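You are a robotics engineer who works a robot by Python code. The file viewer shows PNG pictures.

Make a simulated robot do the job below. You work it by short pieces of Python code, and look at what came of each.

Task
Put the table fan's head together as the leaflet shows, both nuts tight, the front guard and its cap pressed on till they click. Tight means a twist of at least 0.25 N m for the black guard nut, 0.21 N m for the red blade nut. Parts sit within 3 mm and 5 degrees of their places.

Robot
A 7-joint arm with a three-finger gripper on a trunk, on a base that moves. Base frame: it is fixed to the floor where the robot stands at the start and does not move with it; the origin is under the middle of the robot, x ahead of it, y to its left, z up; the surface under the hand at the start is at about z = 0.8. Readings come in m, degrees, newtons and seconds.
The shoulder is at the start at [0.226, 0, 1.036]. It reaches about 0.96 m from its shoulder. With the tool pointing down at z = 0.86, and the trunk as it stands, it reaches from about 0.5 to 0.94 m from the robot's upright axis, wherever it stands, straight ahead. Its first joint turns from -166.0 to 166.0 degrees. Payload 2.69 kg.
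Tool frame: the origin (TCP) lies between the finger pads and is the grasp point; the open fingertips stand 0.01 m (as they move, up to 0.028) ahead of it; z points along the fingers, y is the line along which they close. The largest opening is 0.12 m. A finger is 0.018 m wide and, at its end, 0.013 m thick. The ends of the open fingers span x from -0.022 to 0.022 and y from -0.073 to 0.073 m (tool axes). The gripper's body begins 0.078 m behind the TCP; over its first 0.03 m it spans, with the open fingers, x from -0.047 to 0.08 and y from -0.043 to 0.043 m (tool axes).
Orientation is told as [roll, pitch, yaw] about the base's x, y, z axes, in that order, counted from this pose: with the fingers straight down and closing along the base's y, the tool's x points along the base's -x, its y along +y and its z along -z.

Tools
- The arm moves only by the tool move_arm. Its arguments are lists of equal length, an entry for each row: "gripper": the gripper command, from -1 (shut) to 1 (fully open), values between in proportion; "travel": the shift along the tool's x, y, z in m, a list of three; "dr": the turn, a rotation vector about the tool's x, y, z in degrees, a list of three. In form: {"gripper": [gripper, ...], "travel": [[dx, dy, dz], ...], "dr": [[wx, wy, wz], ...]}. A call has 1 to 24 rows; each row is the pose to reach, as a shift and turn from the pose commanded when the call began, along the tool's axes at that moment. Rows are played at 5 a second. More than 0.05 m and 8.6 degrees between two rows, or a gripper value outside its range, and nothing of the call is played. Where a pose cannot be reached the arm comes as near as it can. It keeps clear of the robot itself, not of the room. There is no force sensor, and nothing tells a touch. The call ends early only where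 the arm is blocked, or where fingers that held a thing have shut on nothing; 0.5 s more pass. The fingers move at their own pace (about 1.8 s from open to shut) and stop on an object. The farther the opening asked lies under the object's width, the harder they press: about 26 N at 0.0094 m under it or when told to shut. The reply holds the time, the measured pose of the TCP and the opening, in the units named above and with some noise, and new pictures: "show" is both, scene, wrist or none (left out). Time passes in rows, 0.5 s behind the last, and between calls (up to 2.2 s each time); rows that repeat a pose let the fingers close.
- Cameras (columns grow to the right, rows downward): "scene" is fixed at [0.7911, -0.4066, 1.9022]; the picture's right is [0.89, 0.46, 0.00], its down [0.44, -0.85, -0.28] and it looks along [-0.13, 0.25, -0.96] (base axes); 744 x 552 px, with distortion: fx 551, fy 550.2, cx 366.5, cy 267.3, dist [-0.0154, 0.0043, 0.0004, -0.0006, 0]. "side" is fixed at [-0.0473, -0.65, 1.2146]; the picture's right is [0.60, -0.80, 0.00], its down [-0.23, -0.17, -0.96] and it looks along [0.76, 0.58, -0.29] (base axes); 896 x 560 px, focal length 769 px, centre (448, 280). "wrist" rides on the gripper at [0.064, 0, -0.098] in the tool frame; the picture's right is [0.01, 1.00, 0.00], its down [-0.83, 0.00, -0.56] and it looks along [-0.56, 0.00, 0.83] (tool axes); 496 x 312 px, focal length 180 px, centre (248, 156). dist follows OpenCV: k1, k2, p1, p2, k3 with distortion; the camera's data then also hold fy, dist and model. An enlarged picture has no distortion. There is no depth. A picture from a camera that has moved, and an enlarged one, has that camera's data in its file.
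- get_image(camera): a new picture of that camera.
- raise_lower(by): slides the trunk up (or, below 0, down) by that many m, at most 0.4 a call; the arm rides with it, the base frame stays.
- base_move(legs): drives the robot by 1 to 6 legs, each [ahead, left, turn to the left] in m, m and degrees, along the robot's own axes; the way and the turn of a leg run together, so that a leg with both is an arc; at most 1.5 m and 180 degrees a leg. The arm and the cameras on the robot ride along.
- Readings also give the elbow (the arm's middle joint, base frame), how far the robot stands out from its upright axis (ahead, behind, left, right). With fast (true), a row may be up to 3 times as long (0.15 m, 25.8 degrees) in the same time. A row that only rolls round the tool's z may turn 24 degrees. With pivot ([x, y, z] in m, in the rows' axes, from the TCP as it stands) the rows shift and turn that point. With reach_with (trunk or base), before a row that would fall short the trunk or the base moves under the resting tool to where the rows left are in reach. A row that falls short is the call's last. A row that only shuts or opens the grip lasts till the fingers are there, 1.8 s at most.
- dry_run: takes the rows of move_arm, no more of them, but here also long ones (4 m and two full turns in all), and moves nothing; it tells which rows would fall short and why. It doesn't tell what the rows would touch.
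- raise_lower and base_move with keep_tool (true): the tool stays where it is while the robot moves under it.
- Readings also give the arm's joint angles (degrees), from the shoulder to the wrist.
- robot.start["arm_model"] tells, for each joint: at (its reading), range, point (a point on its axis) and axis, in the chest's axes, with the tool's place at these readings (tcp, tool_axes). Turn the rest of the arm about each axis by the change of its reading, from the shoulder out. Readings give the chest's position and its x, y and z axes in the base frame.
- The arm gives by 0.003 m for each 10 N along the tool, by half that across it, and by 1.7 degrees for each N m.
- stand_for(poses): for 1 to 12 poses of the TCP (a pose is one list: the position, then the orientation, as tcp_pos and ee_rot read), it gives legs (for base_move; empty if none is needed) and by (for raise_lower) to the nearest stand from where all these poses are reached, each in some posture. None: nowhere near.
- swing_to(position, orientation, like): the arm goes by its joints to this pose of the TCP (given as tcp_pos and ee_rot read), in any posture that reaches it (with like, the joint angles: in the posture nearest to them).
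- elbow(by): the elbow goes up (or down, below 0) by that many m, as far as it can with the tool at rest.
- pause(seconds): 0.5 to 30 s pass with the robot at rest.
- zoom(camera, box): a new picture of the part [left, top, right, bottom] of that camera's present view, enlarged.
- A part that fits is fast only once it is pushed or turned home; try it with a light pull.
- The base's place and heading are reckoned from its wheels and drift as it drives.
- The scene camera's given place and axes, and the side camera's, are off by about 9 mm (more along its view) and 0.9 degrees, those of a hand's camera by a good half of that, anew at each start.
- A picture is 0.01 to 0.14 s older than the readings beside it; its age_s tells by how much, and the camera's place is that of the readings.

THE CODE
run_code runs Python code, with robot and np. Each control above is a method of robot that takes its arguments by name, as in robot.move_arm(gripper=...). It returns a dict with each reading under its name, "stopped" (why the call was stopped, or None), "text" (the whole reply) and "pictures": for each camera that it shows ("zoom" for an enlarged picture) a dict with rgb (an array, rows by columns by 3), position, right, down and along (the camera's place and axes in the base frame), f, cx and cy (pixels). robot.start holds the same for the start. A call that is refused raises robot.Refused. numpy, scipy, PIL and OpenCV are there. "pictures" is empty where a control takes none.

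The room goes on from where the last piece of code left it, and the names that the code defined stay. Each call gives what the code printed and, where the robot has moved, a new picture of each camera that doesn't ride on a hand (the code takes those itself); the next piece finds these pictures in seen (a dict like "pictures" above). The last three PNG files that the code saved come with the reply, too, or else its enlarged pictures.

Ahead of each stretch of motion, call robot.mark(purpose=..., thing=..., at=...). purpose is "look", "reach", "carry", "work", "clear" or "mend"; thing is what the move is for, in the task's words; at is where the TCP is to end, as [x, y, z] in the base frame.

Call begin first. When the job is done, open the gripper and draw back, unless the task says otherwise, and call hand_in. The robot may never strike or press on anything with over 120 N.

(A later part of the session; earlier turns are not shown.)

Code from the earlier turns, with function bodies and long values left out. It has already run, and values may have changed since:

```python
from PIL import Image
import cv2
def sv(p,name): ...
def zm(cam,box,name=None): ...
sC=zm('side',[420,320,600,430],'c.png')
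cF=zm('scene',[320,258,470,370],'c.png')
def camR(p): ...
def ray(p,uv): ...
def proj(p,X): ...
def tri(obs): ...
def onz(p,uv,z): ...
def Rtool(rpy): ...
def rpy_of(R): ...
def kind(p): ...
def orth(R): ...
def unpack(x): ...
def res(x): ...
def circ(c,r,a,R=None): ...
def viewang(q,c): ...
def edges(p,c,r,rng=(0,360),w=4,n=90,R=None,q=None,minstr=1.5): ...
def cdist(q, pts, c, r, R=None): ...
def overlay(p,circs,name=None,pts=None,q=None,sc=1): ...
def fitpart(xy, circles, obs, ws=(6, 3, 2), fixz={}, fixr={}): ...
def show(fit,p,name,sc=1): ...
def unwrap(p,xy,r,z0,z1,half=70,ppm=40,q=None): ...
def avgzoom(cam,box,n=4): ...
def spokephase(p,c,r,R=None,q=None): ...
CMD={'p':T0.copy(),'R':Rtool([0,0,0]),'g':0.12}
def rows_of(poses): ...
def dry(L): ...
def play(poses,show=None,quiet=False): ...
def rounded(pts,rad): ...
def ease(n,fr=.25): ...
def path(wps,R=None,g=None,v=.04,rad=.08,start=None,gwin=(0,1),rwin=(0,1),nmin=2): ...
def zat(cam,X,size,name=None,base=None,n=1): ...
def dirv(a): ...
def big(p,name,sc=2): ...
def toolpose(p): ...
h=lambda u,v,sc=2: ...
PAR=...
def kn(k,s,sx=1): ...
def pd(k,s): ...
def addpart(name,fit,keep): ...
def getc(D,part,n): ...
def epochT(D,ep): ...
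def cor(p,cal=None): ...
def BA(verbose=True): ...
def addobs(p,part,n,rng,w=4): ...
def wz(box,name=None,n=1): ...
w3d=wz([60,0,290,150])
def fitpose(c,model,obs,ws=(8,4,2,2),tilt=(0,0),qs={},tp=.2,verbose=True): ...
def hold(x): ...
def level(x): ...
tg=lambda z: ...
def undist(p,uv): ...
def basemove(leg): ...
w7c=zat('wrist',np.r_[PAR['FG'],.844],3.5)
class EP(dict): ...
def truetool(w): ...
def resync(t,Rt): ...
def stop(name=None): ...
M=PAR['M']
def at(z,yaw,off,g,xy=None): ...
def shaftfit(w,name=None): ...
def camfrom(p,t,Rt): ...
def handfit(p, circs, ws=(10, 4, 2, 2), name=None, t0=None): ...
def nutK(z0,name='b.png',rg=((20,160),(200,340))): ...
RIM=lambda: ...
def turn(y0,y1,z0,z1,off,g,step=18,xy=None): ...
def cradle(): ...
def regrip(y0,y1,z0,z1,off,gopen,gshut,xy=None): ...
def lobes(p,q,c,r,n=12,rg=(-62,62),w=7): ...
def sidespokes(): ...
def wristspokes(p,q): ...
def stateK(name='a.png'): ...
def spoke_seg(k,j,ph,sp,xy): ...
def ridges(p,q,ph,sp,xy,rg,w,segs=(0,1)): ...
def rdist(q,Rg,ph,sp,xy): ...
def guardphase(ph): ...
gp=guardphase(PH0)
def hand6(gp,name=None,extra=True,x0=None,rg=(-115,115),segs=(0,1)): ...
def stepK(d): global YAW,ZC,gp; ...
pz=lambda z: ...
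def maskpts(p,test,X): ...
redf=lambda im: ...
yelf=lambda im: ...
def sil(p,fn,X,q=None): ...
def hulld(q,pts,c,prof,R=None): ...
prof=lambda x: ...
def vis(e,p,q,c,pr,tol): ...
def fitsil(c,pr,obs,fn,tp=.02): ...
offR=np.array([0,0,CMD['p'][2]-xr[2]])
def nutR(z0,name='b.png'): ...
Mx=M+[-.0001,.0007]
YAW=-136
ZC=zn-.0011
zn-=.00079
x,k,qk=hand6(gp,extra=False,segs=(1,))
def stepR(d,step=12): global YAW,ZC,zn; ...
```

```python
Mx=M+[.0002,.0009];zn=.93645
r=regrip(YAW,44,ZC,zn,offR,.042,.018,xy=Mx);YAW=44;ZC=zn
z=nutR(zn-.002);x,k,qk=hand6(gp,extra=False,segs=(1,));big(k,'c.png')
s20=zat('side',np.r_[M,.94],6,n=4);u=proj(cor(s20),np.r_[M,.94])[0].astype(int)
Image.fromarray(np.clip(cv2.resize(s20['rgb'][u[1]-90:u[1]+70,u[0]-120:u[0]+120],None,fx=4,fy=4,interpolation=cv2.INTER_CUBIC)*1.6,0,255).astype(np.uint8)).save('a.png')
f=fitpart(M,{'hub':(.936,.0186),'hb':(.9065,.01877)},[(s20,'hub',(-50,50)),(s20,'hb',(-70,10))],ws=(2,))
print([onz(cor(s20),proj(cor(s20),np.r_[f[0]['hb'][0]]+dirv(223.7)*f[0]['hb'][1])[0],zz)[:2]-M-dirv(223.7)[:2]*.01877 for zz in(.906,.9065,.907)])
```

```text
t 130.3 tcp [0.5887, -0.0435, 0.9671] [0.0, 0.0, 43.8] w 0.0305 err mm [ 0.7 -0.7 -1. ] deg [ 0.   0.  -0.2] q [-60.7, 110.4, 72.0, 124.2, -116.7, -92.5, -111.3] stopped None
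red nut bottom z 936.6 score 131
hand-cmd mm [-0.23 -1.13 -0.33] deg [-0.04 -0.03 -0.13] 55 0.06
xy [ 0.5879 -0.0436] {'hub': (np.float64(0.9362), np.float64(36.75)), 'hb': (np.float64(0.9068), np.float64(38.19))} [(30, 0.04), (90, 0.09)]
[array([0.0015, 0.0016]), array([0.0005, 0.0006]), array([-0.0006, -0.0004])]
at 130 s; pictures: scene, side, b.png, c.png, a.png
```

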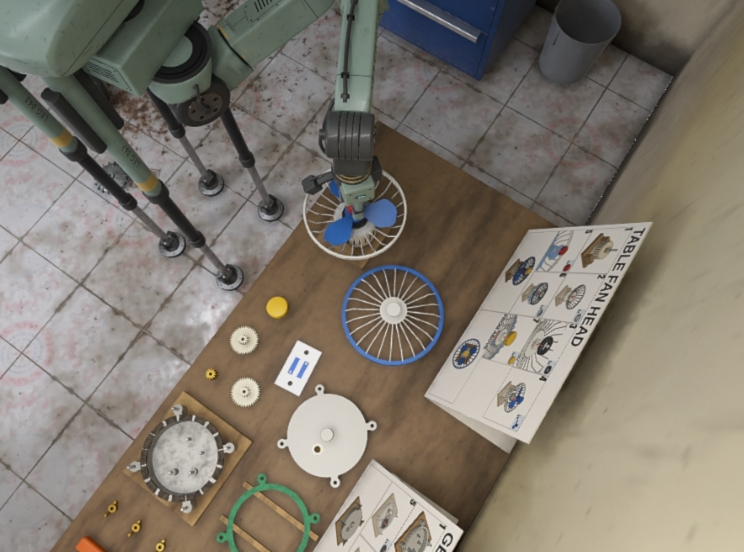

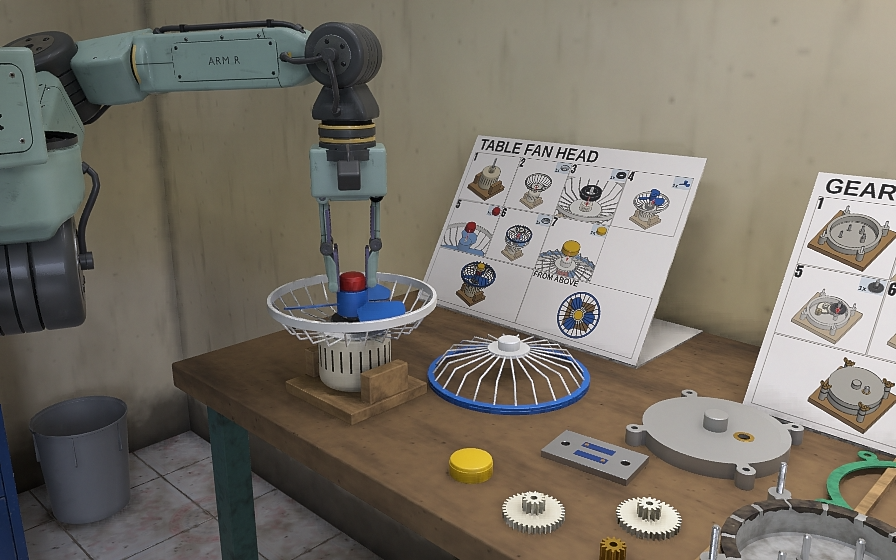

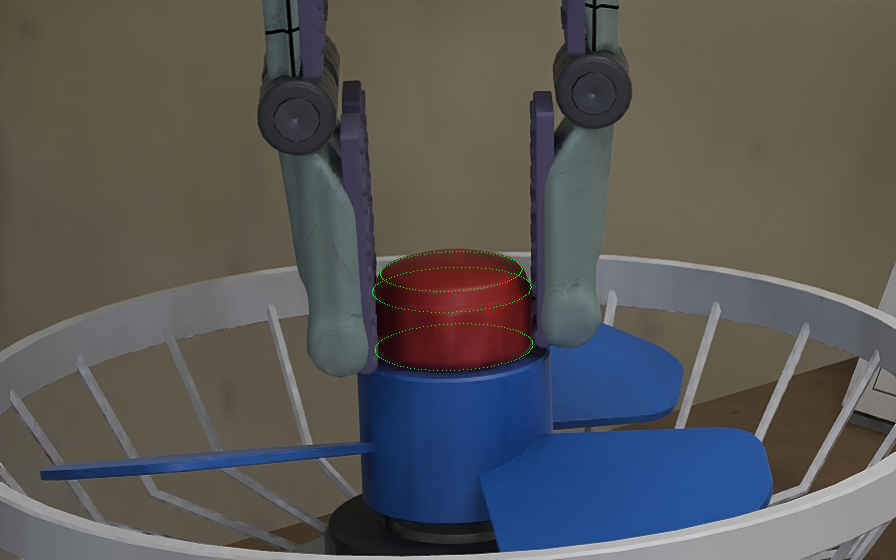

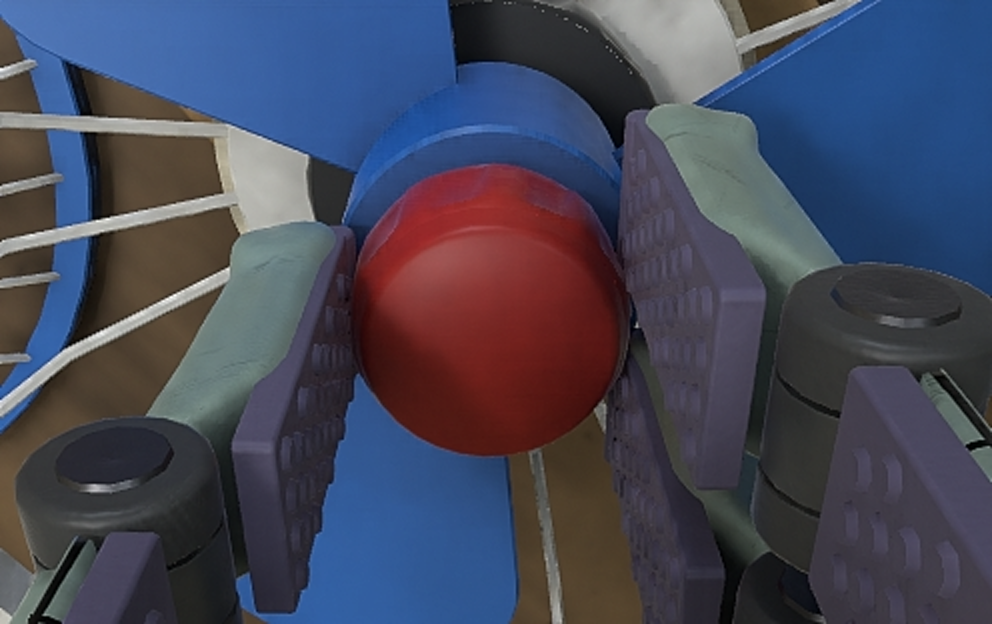

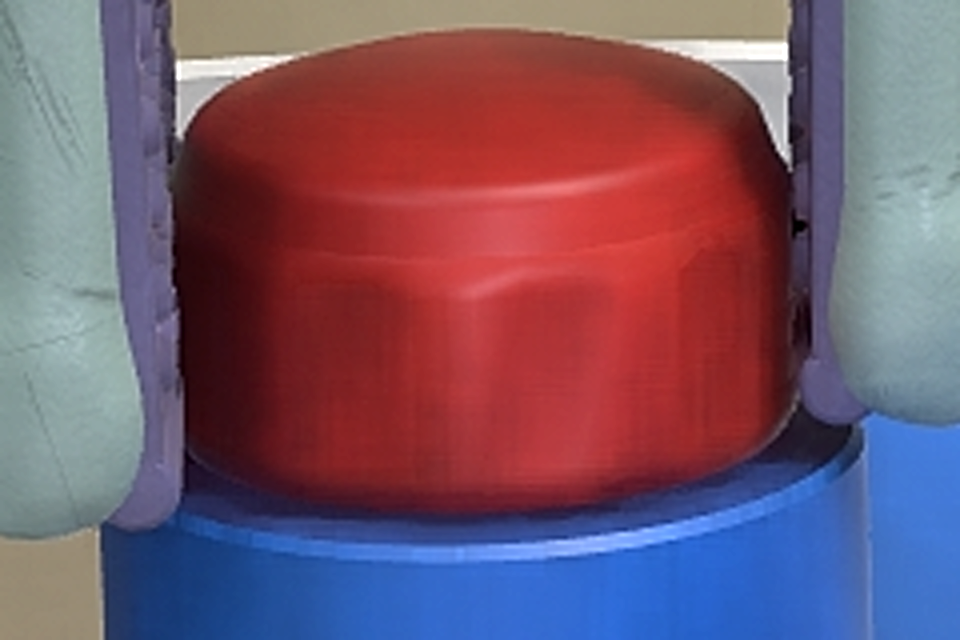

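```python
for d in(42,50,88):
    lag=stepR(d,12)
    if lag>.3: break
print('lag',lag);cradle()
```

```text
t 131.7 tcp [0.5884, -0.0436, 0.9669] [0.1, -0.2, 2.0] w 0.0305 err mm [ 0.4 -0.8 -1. ] deg [ 0.11 -0.2   0.  ] q [-57.8, 102.5, 68.5, 124.2, -112.6, -100.1, -73.0] stopped None
hand-cmd mm [-0.74 -1.13 -0.41] deg [-0.02 -0.15  0.01] 57 0.09
red nut bottom z 936.5 score 100
yaw 2 expected z 0.9363041666666667
t 133.2 tcp [0.5869, -0.0426, 0.9663] [0.1, 0.0, -47.9] w 0.0305 err mm [-1.1  0.2 -1.5] deg [ 0.07 -0.07  0.1 ] q [-57.5, 101.5, 68.0, 124.4, -112.1, -100.9, -23.5] stopped None
hand-cmd mm [-0.75 -0.6  -0.46] deg [-0.13 -0.14  0.05] 53 0.09
red nut bottom z 936.48 score 32
yaw -48 expected z 0.9361305555555556
t 135.4 tcp [0.5881, -0.0427, 0.9659] [0.1, 0.1, -135.6] w 0.0305 err mm [ 0.1  0.1 -1.6] deg [-0.   -0.14  0.4 ] q [-57.9, 102.0, 68.4, 124.3, -112.3, -100.2, 64.7] stopped None
hand-cmd mm [ 0.87  0.24 -0.39] deg [-0.19 -0.    0.55] 55 0.11
red nut bottom z 936.17 score 134
yaw -136 expected z 0.935825
lag 0.5497872971211213
cradle corner shift px [(0, 0, 1.0), (0, 0, 1.0), (0, 0, 0.99)] spokes -6.5
at 135 s; pictures: scene, side, a.png, b.png
```

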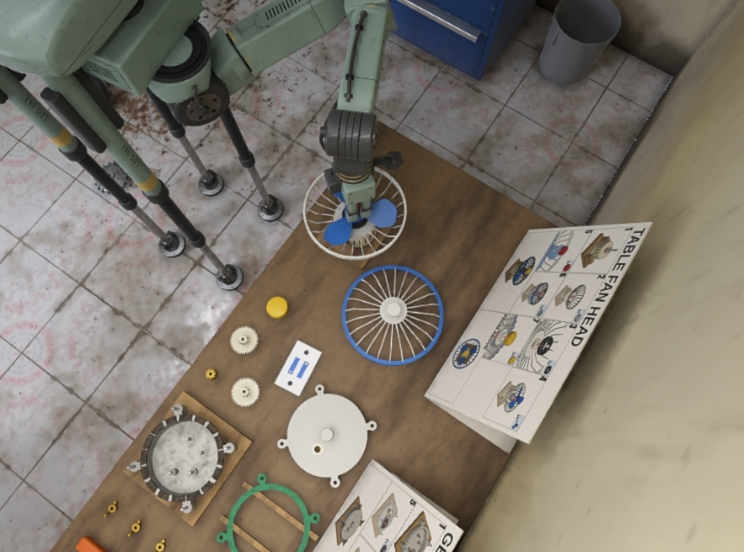

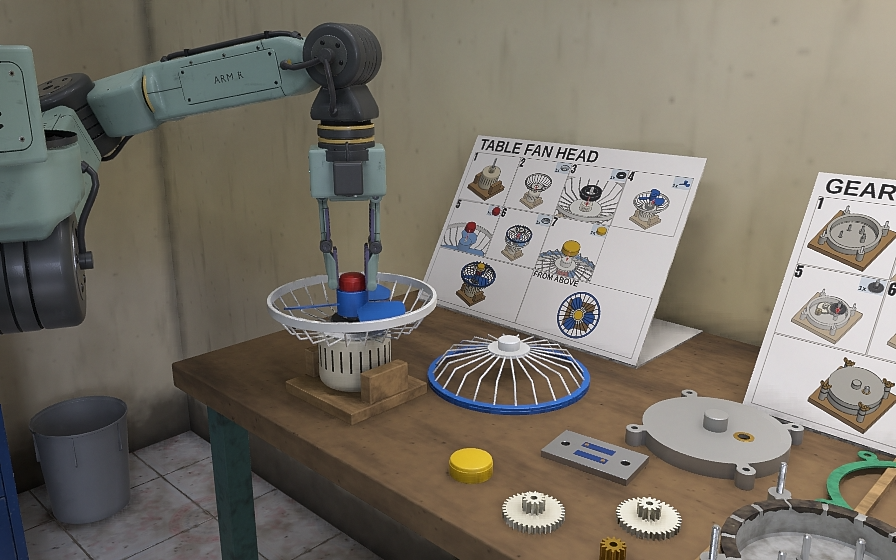

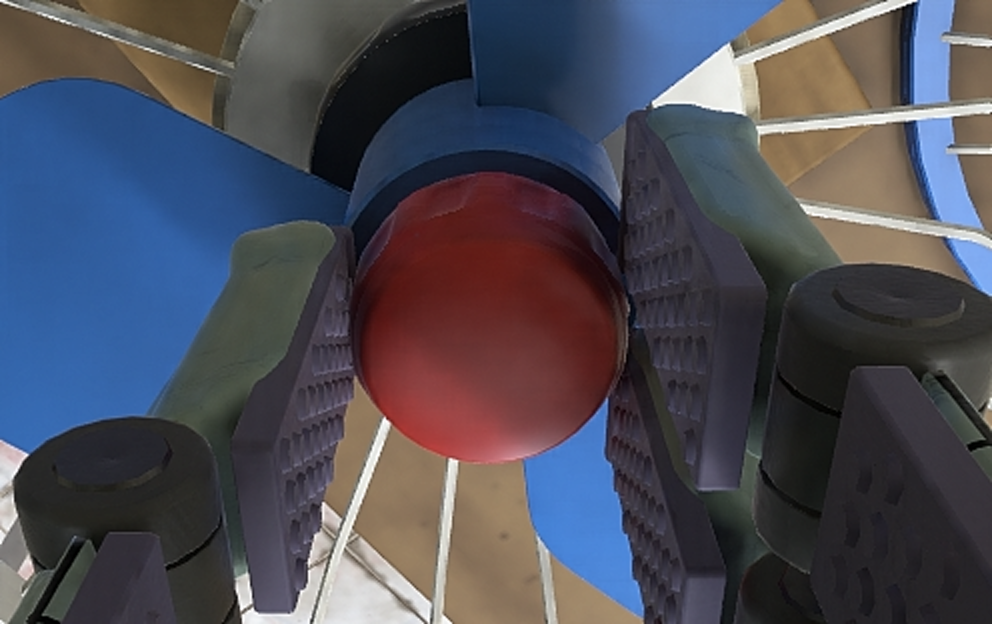

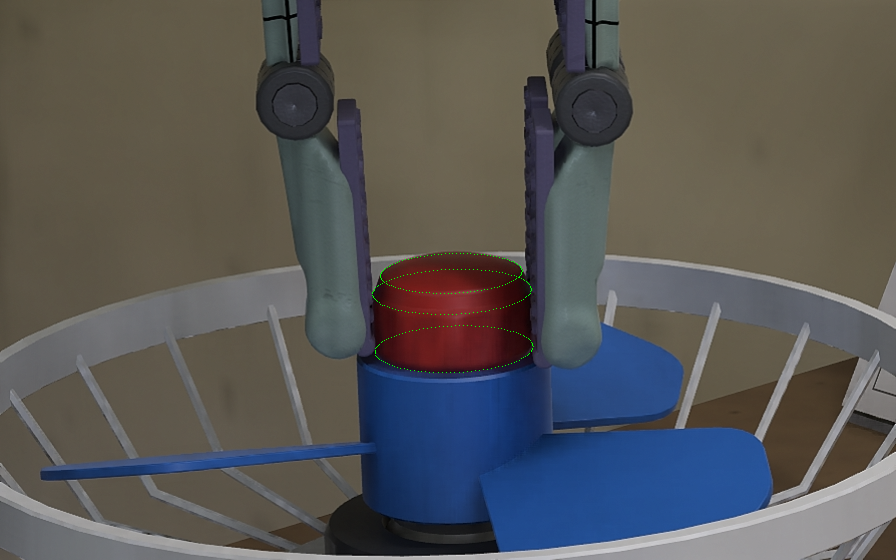

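```python
print('lag',stepR(5,4))
```

```text
t 136.2 tcp [0.5881, -0.0429, 0.9659] [0.1, 0.0, -140.2] w 0.0305 err mm [ 0.1 -0.1 -1.5] deg [-0.08 -0.06  0.8 ] q [-58.4, 103.1, 69.0, 124.3, -112.8, -99.1, 69.6] stopped None
hand-cmd mm [ 0.8   0.09 -0.41] deg [-0.27 -0.03  1.09] 54 0.08
red nut bottom z 936.21 score 127
yaw -141 expected z 0.935807638888889
lag 1.0925123268654309
at 136 s; pictures: scene, side, a.png, b.png
```

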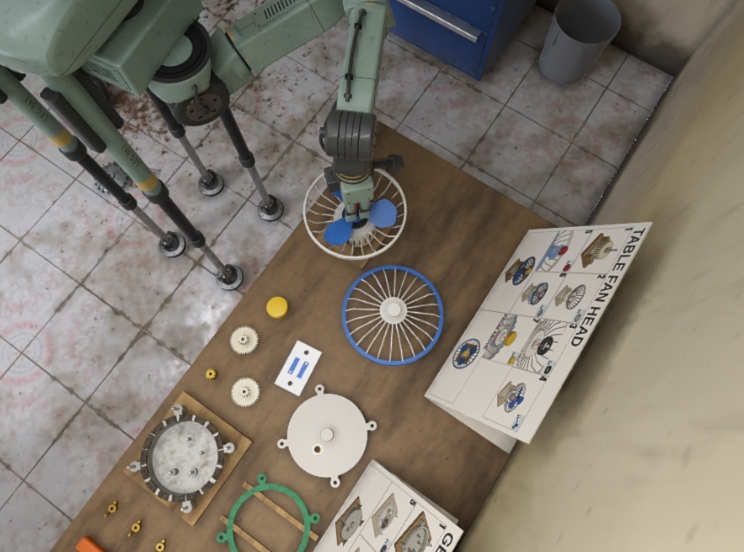

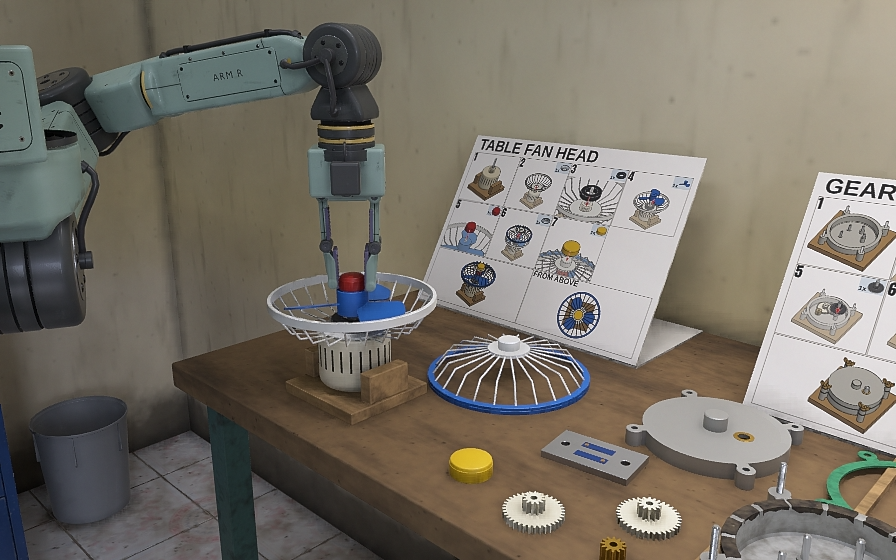

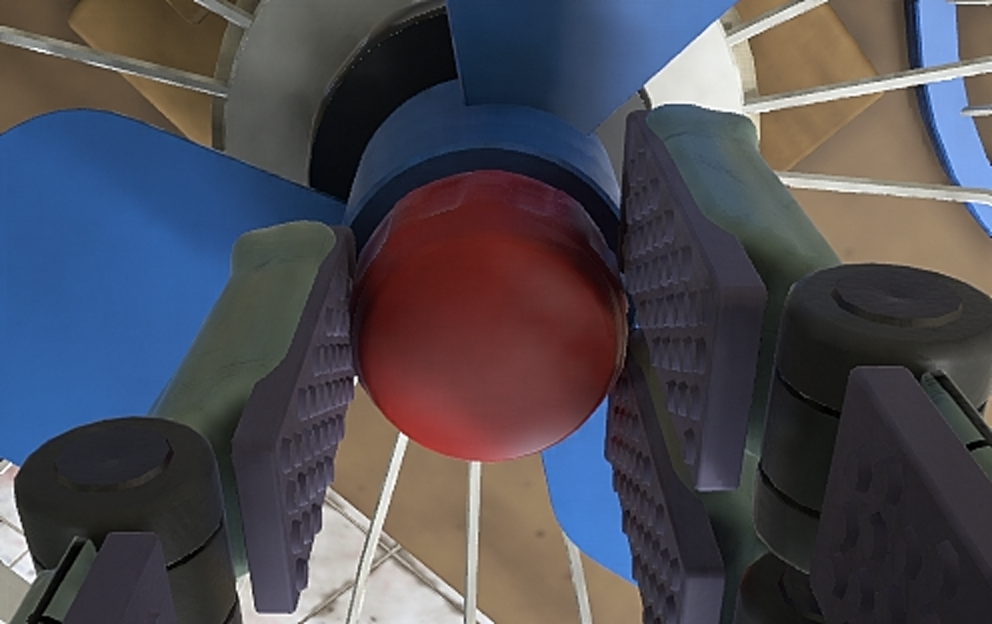

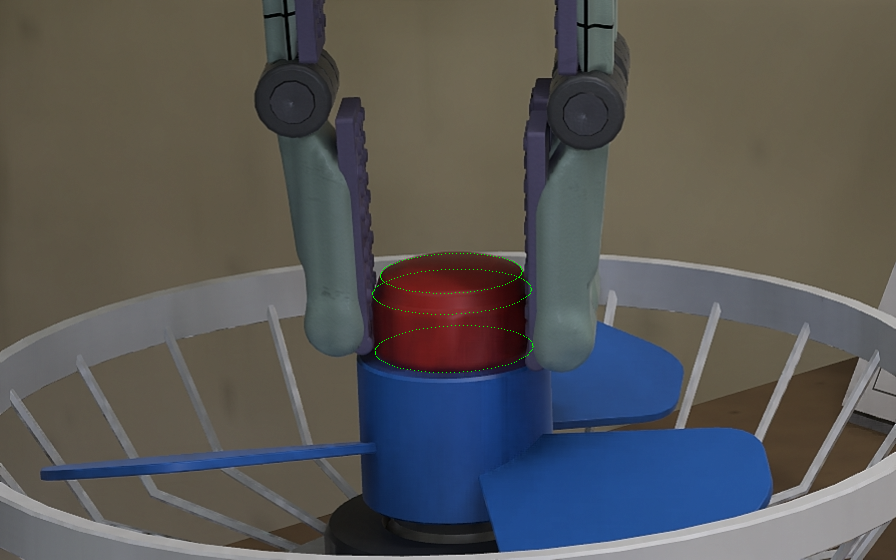

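```python
FG=PAR['FG'];p0=CMD['p'].copy();Rc=CMD['R']
robot.mark(purpose='clear',thing='red blade nut',at=[float(M[0]),float(M[1]),1.0])
play([(p0,Rc,.044)],quiet=True)
CMD['p']=CMD['p']+[0,-.0006,0];p0=CMD['p'].copy()
robot.mark(purpose='reach',thing='front guard',at=[float(FG[0]),float(FG[1]),.8735])
r=play(path([[p0[0],p0[1],1.01],[FG[0],FG[1],.995],[FG[0],FG[1],.895]],Rtool([0,0,-136]),.046,v=.036,rad=.04))
w21k=wz([150,55,350,181],n=2);s21=zat('side',np.r_[FG,.85],4.5,'b.png');q21=camfrom(w21k,CMD['p']+[0,0,-.0005],CMD['R'])
fF2=fitpart(FG,{'bt':(.856,.0125),'bb':(.844,.014),'disc':(.844,.027),'ro':(.8097,.1035),'rb':(.8003,.1035)},[(sC,'bt',(-70,70)),(w7c,'bt',(-70,70)),(sC,'bb',(-70,70)),(cF,'disc',(100,260)),(sC,'disc',(-60,60)),(w7c,'disc',(100,260)),(cF,'ro',(100,260)),(w3d,'ro',(100,260)),(sC,'rb',(-80,80))],ws=(3,2,2))
FM={n:(c[2]-.8003,r) for n,(c,r) in fF2[0].items()}
f21=fitpose(np.r_[FG,.8003],FM,[(w21k,'disc',(-70,70)),(w21k,'disc',(140,220)),(w21k,'bt',(-70,70))],tp=1e-4,qs={id(w21k):q21},ws=(4,2,2))
overlay(w21k,list(f21[0].values()),'a.png',np.vstack([e for a,b,e in f21[1]]),q=q21,sc=2)
for sg in(1,-1): print(proj(cor(s21),CMD['p']+CMD['R']@[-PAR['gx'][0]-(.013 if sg>0 else 0),sg*.0363,PAR['g35'][1]-.0003]))
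```

```text
t 139.8 tcp [0.736, -0.1719, 0.8948] [0.0, 0.1, -136.2] w 0.0438 err mm [-0.3 -0.3 -0.2] deg [ 0.07 -0.07 -0.2 ] q [-28.9, 101.2, 86.6, 93.3, -101.3, -92.8, 70.9] stopped None
xy [ 0.7362 -0.1717] {'bt': (np.float64(0.8556), np.float64(25.25)), 'bb': (np.float64(0.8436), np.float64(27.86)), 'disc': (np.float64(0.8436), np.float64(53.91)), 'ro': (np.float64(0.8096), np.float64(206.71)), 'rb': (np.float64(0.8008), np.float64(207.12))} [(83, 0.16), (80, 0.14), (86, 0.07), (90, 0.11), (90, 0.09), (90, 0.14), (90, 0.21), (90, 0.12), (89, 0.22)]
pos [ 736.12 -171.69  798.94] tilt deg [-0.  0.] [(54, 0.39), (58, 0.11), (60, 0.2)]
[[602.5799  74.5307]]
[[332.95    70.1768]]
at 140 s; pictures: scene, side, b.png, a.png
```

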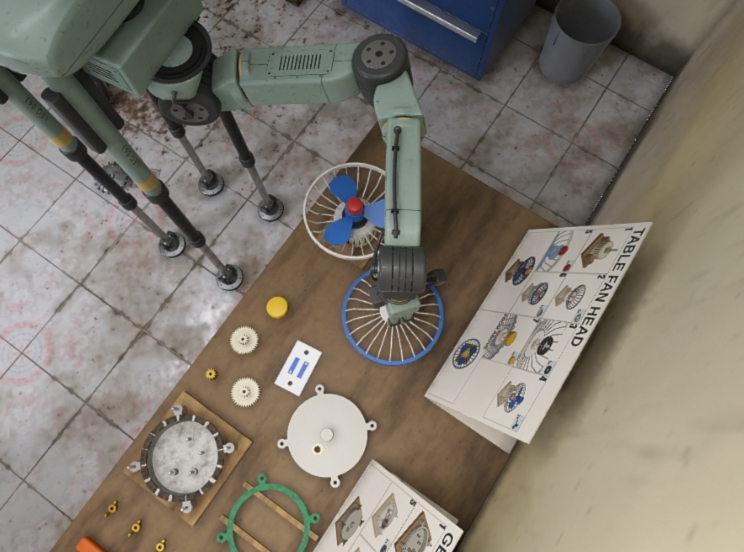

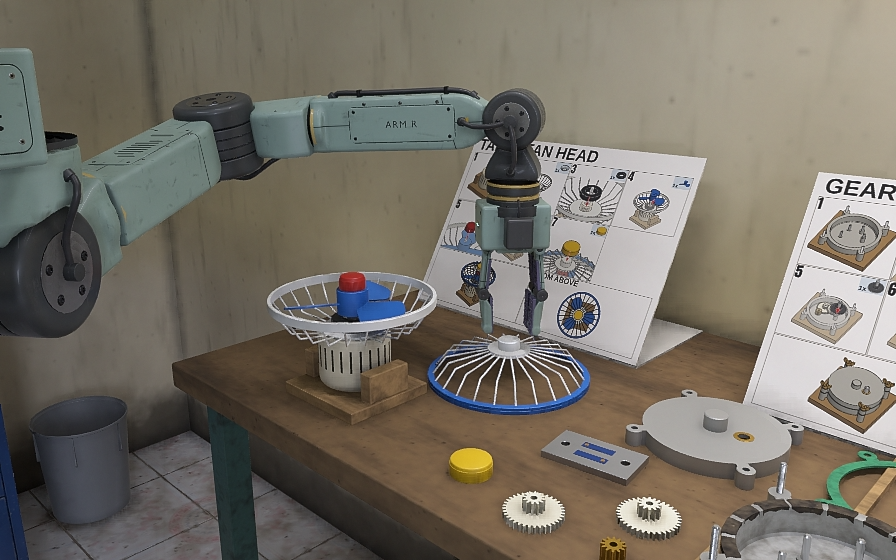

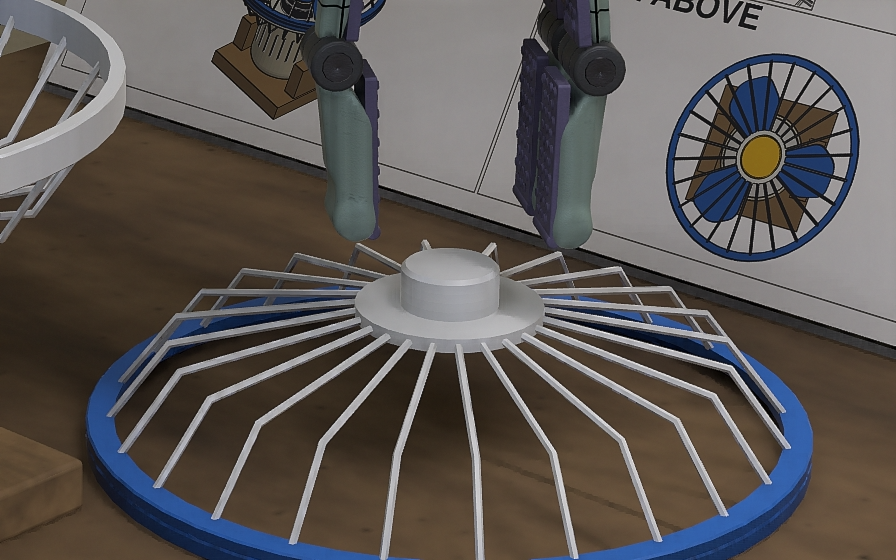

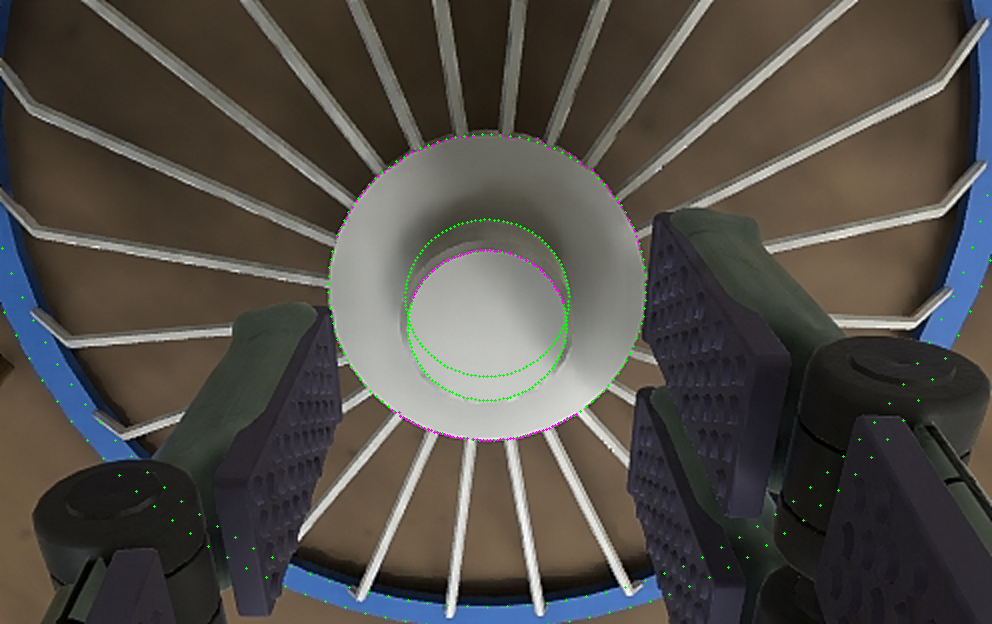

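```python
G5=np.r_[f21[2][:2],.8720];Rg=CMD['R']
r=play(path([G5],g=.039,v=.01)+[(G5,Rg,.014)])
assert .023<r['grip_width']<.030
robot.mark(purpose='carry',thing='front guard',at=[float(M[0]),float(M[1]),.995])
aw=np.array([.757,-.653,0])*.028
ps=path([G5+[0,0,.02],G5+aw+[0,0,.07],G5+aw+[0,0,.178],[M[0],M[1],1.050],[M[0],M[1],1.005]],v=.032,rad=.035);print(len(ps))
r=play(ps)
def seeF(z0,names=('a.png','b.png'),tilt=(0,0)):
    s=zat('side',np.r_[M,.945],4.5,n=2);c=zat('scene',np.r_[M,.94],4.5,n=2)
    f=fitpose(np.r_[M,z0],FM,[(s,'rb',(-80,80)),(s,'ro',(100,135)),(s,'ro',(225,260)),(s,'disc',(-50,50)),(s,'bb',(-60,60)),(c,'ro',(90,125)),(c,'ro',(215,270)),(c,'rb',(-85,85))],ws=(6,3,2,2),tilt=tilt)
    if names: show(f,s,names[0]);show(f,c,names[1])
    return f[2]
xf=seeF(.933);print(gp,PAR['R2'],PAR['R2.ro'])
```

```text
t 141.6 tcp [0.7367, -0.1706, 0.8713] [0.0, 0.1, -136.1] w 0.0271 err mm [ 0.6  1.1 -0.7] deg [ 0.07 -0.07 -0.1 ] q [-29.1, 100.0, 88.8, 94.3, -100.0, -90.5, 70.6] stopped None
18
t 145.6 tcp [0.5881, -0.0435, 1.0038] [0.0, 0.1, -136.2] w 0.0271 err mm [ 0.3  0.2 -1.2] deg [ 0.07 -0.07 -0.2 ] q [-57.5, 105.7, 64.7, 121.0, -117.0, -102.4, 66.0] stopped None
pos [587.42 -44.64 932.87] tilt deg [-0.    0.03] [(59, 0.38), (50, 0.24), (51, 0.26), (53, 0.13), (58, 0.1), (60, 0.29), (60, 0.36), (57, 0.52)]
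[-7.14    0.5876 -0.044 ] [ 0.5877 -0.0438] [0.9278 0.0995]
at 146 s; pictures: scene, side, a.png, b.png
```

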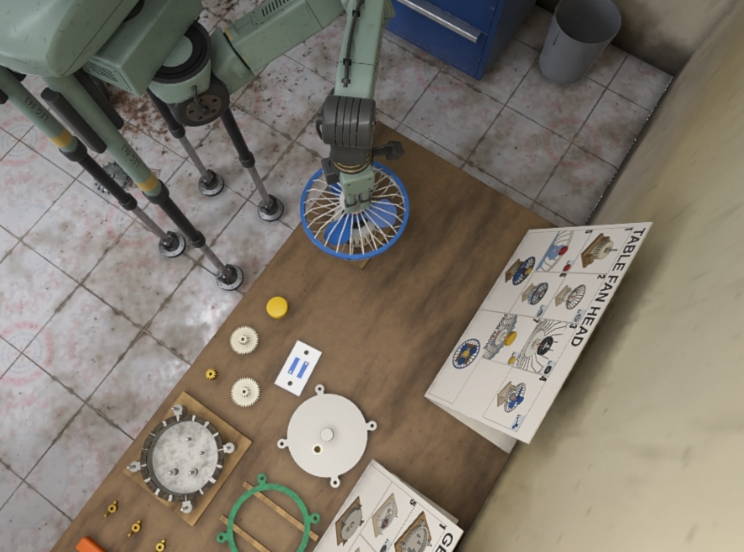

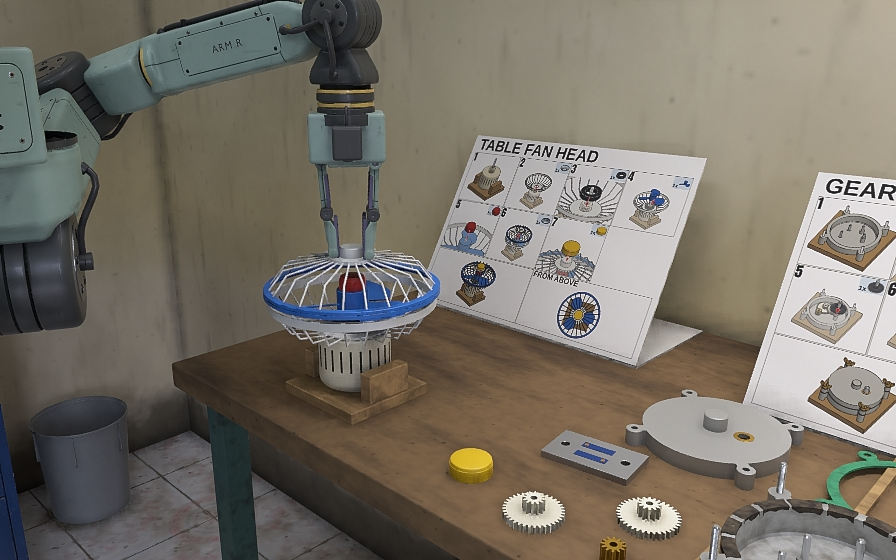

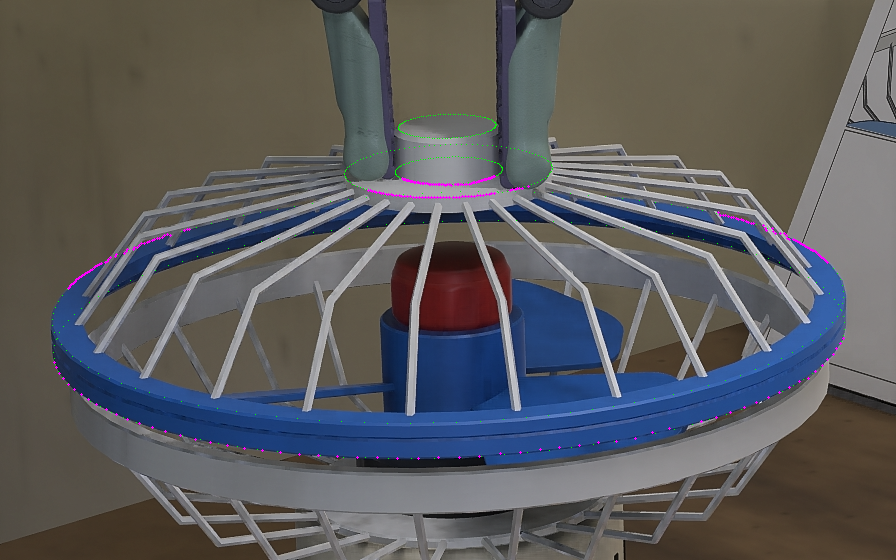

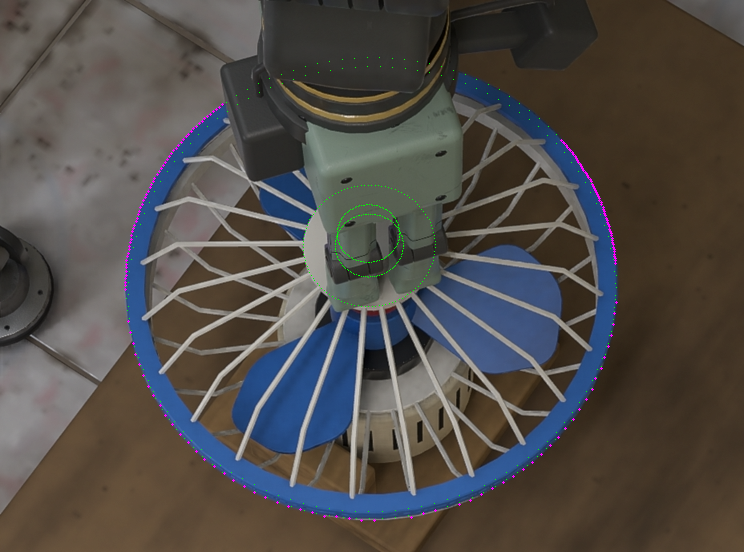

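```python
pF=CMD['p']+np.r_[np.array([.5877,-.0439])-xf[:2],-xf[2]];Rf=CMD['R']
pzF=lambda z:(pF+[0,0,z],Rf,.014)
r=play([pzF(z) for z in(.9315,.929,.9265,.924,.922,.920)])
xf=seeF(.9225)
```

```text
t 146.9 tcp [0.5877, -0.0419, 0.9932] [0.0, 0.1, -136.2] w 0.0271 err mm [-0.4  1.1  1.1] deg [ 0.07 -0.07 -0.2 ] q [-57.9, 105.2, 66.0, 121.9, -115.9, -101.3, 66.2] stopped None
pos [587.59 -43.9  922.81] tilt deg [-0.02  0.02] [(60, 0.21), (46, 0.22), (54, 0.29), (54, 0.11), (60, 0.14), (60, 0.29), (60, 0.32), (60, 0.5)]
at 147 s; pictures: scene, side, a.png, b.png
```

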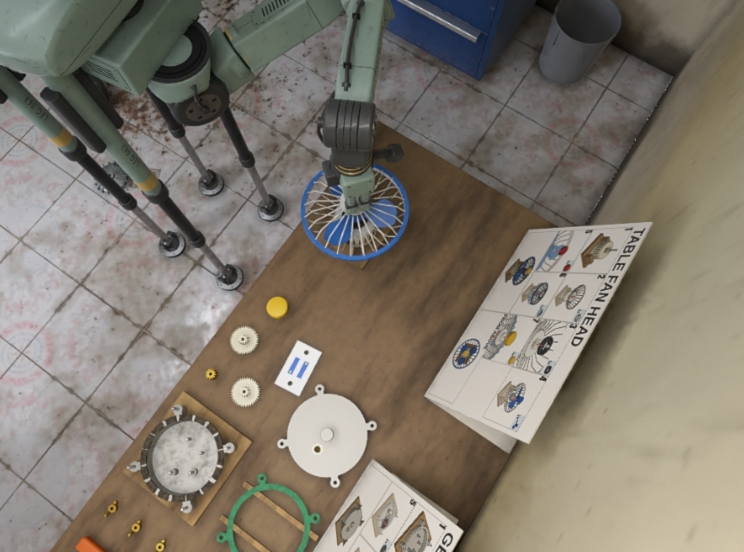

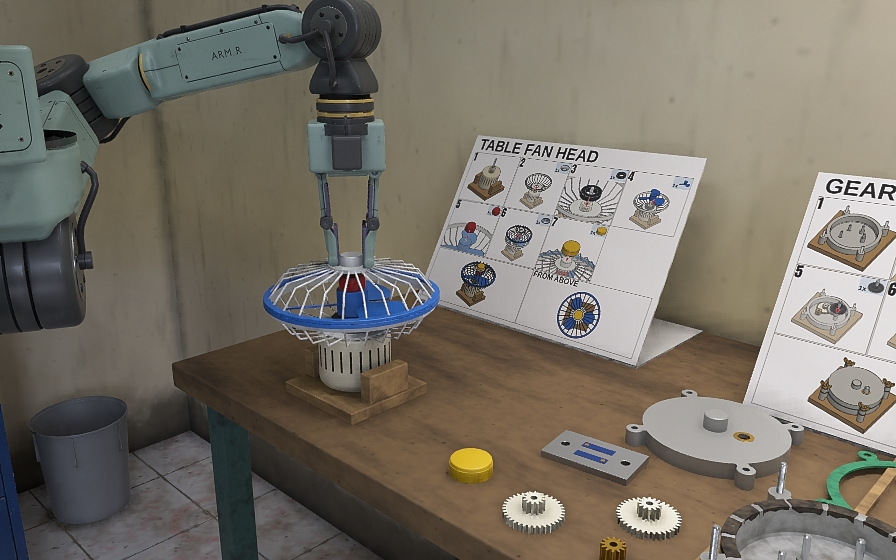

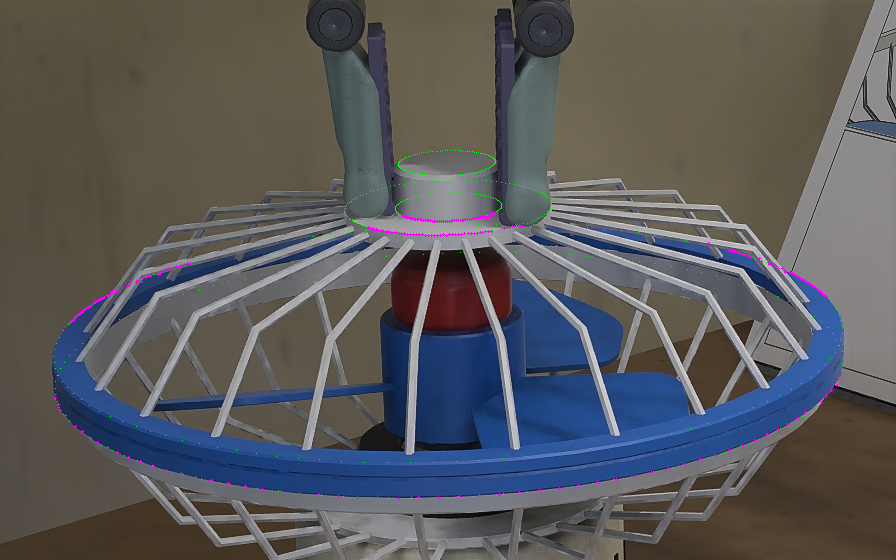

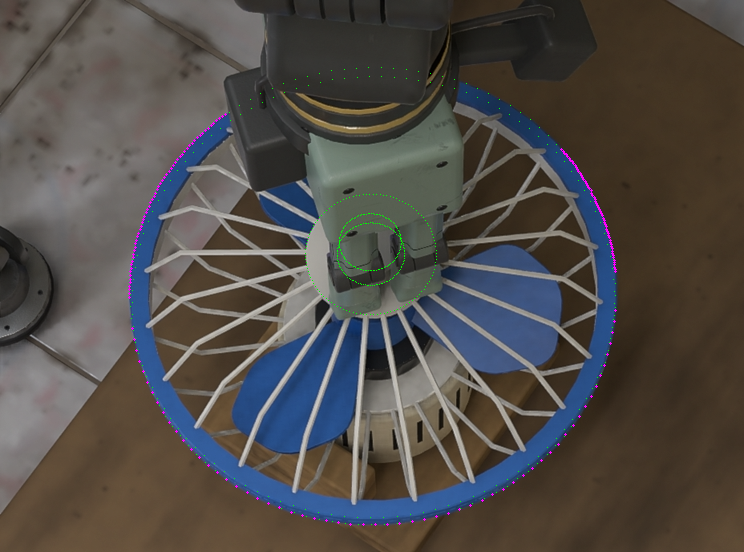

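```python
robot.mark(purpose='work',thing='front guard',at=pzF(.922)[0].tolist())
r=play([pzF(z) for z in(.918,.916,.914,.9128)])
xf=seeF(.922)
```

```text
t 147.9 tcp [0.5877, -0.0419, 0.9931] [0.1, 0.2, -136.2] w 0.0271 err mm [-0.4  1.1  8.2] deg [ 0.07 -0.21 -0.2 ] q [-57.9, 105.0, 66.0, 121.9, -115.7, -101.3, 66.1] stopped None
pos [587.59 -43.9  922.81] tilt deg [-0.02  0.02] [(60, 0.23), (47, 0.25), (55, 0.3), (54, 0.13), (59, 0.14), (60, 0.29), (60, 0.32), (59, 0.5)]
at 148 s; pictures: scene, side, a.png, b.png
```

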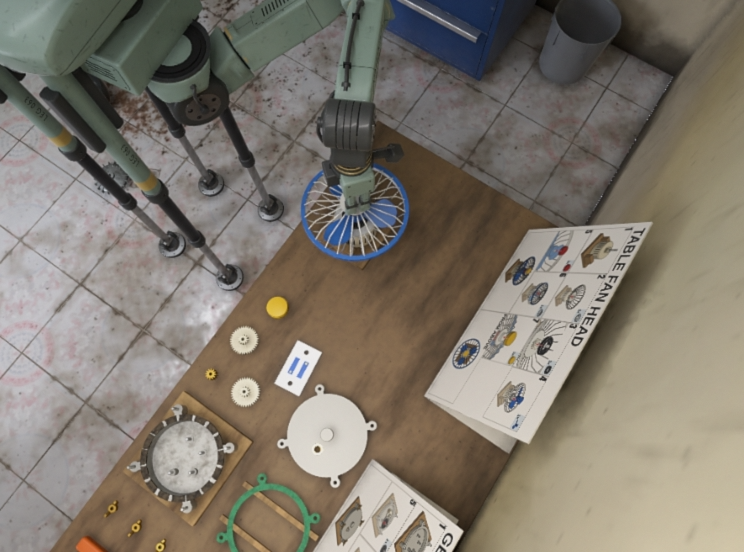

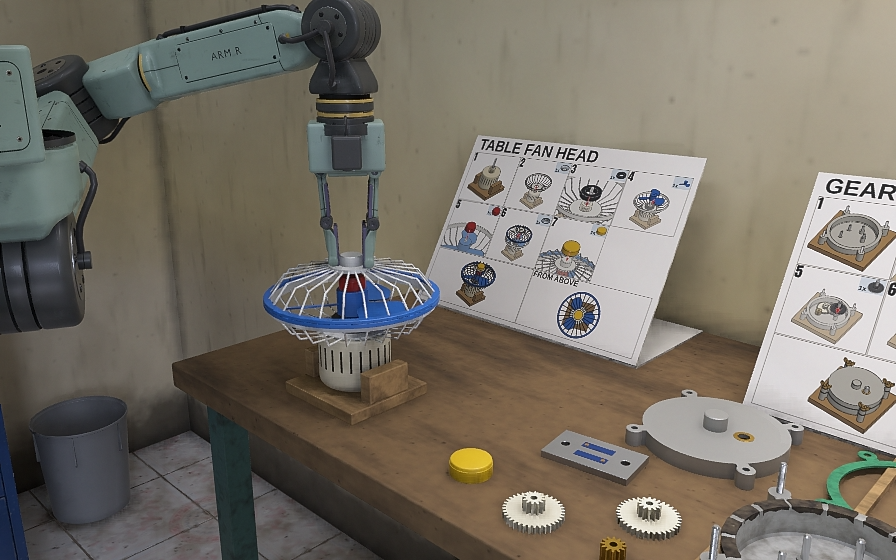

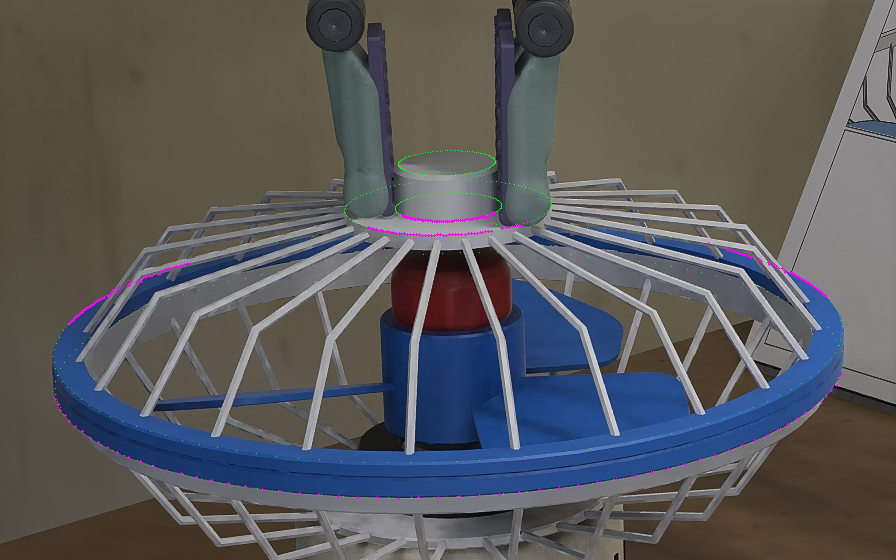

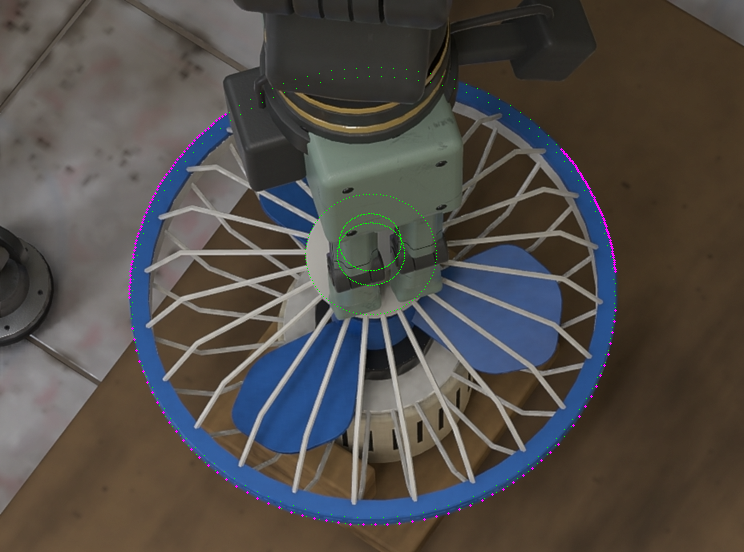

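```python
r=play([pzF(z) for z in(.917,.921,.923,.9243)])
xf=seeF(.923,('a.png','c.png'))
k=wz([20,20,200,133],'b.png',n=2)
```

```text
t 148.9 tcp [0.5877, -0.0419, 0.9931] [0.1, 0.1, -136.2] w 0.0271 err mm [-0.4  1.1 -3.3] deg [-0.   -0.14 -0.2 ] q [-57.9, 104.9, 65.7, 122.0, -115.8, -101.5, 65.9] stopped None
pos [587.59 -43.89 922.82] tilt deg [-0.01  0.02] [(60, 0.21), (46, 0.24), (53, 0.33), (54, 0.12), (59, 0.15), (60, 0.28), (60, 0.32), (60, 0.49)]
at 149 s; pictures: scene, side, a.png, c.png, b.png
```

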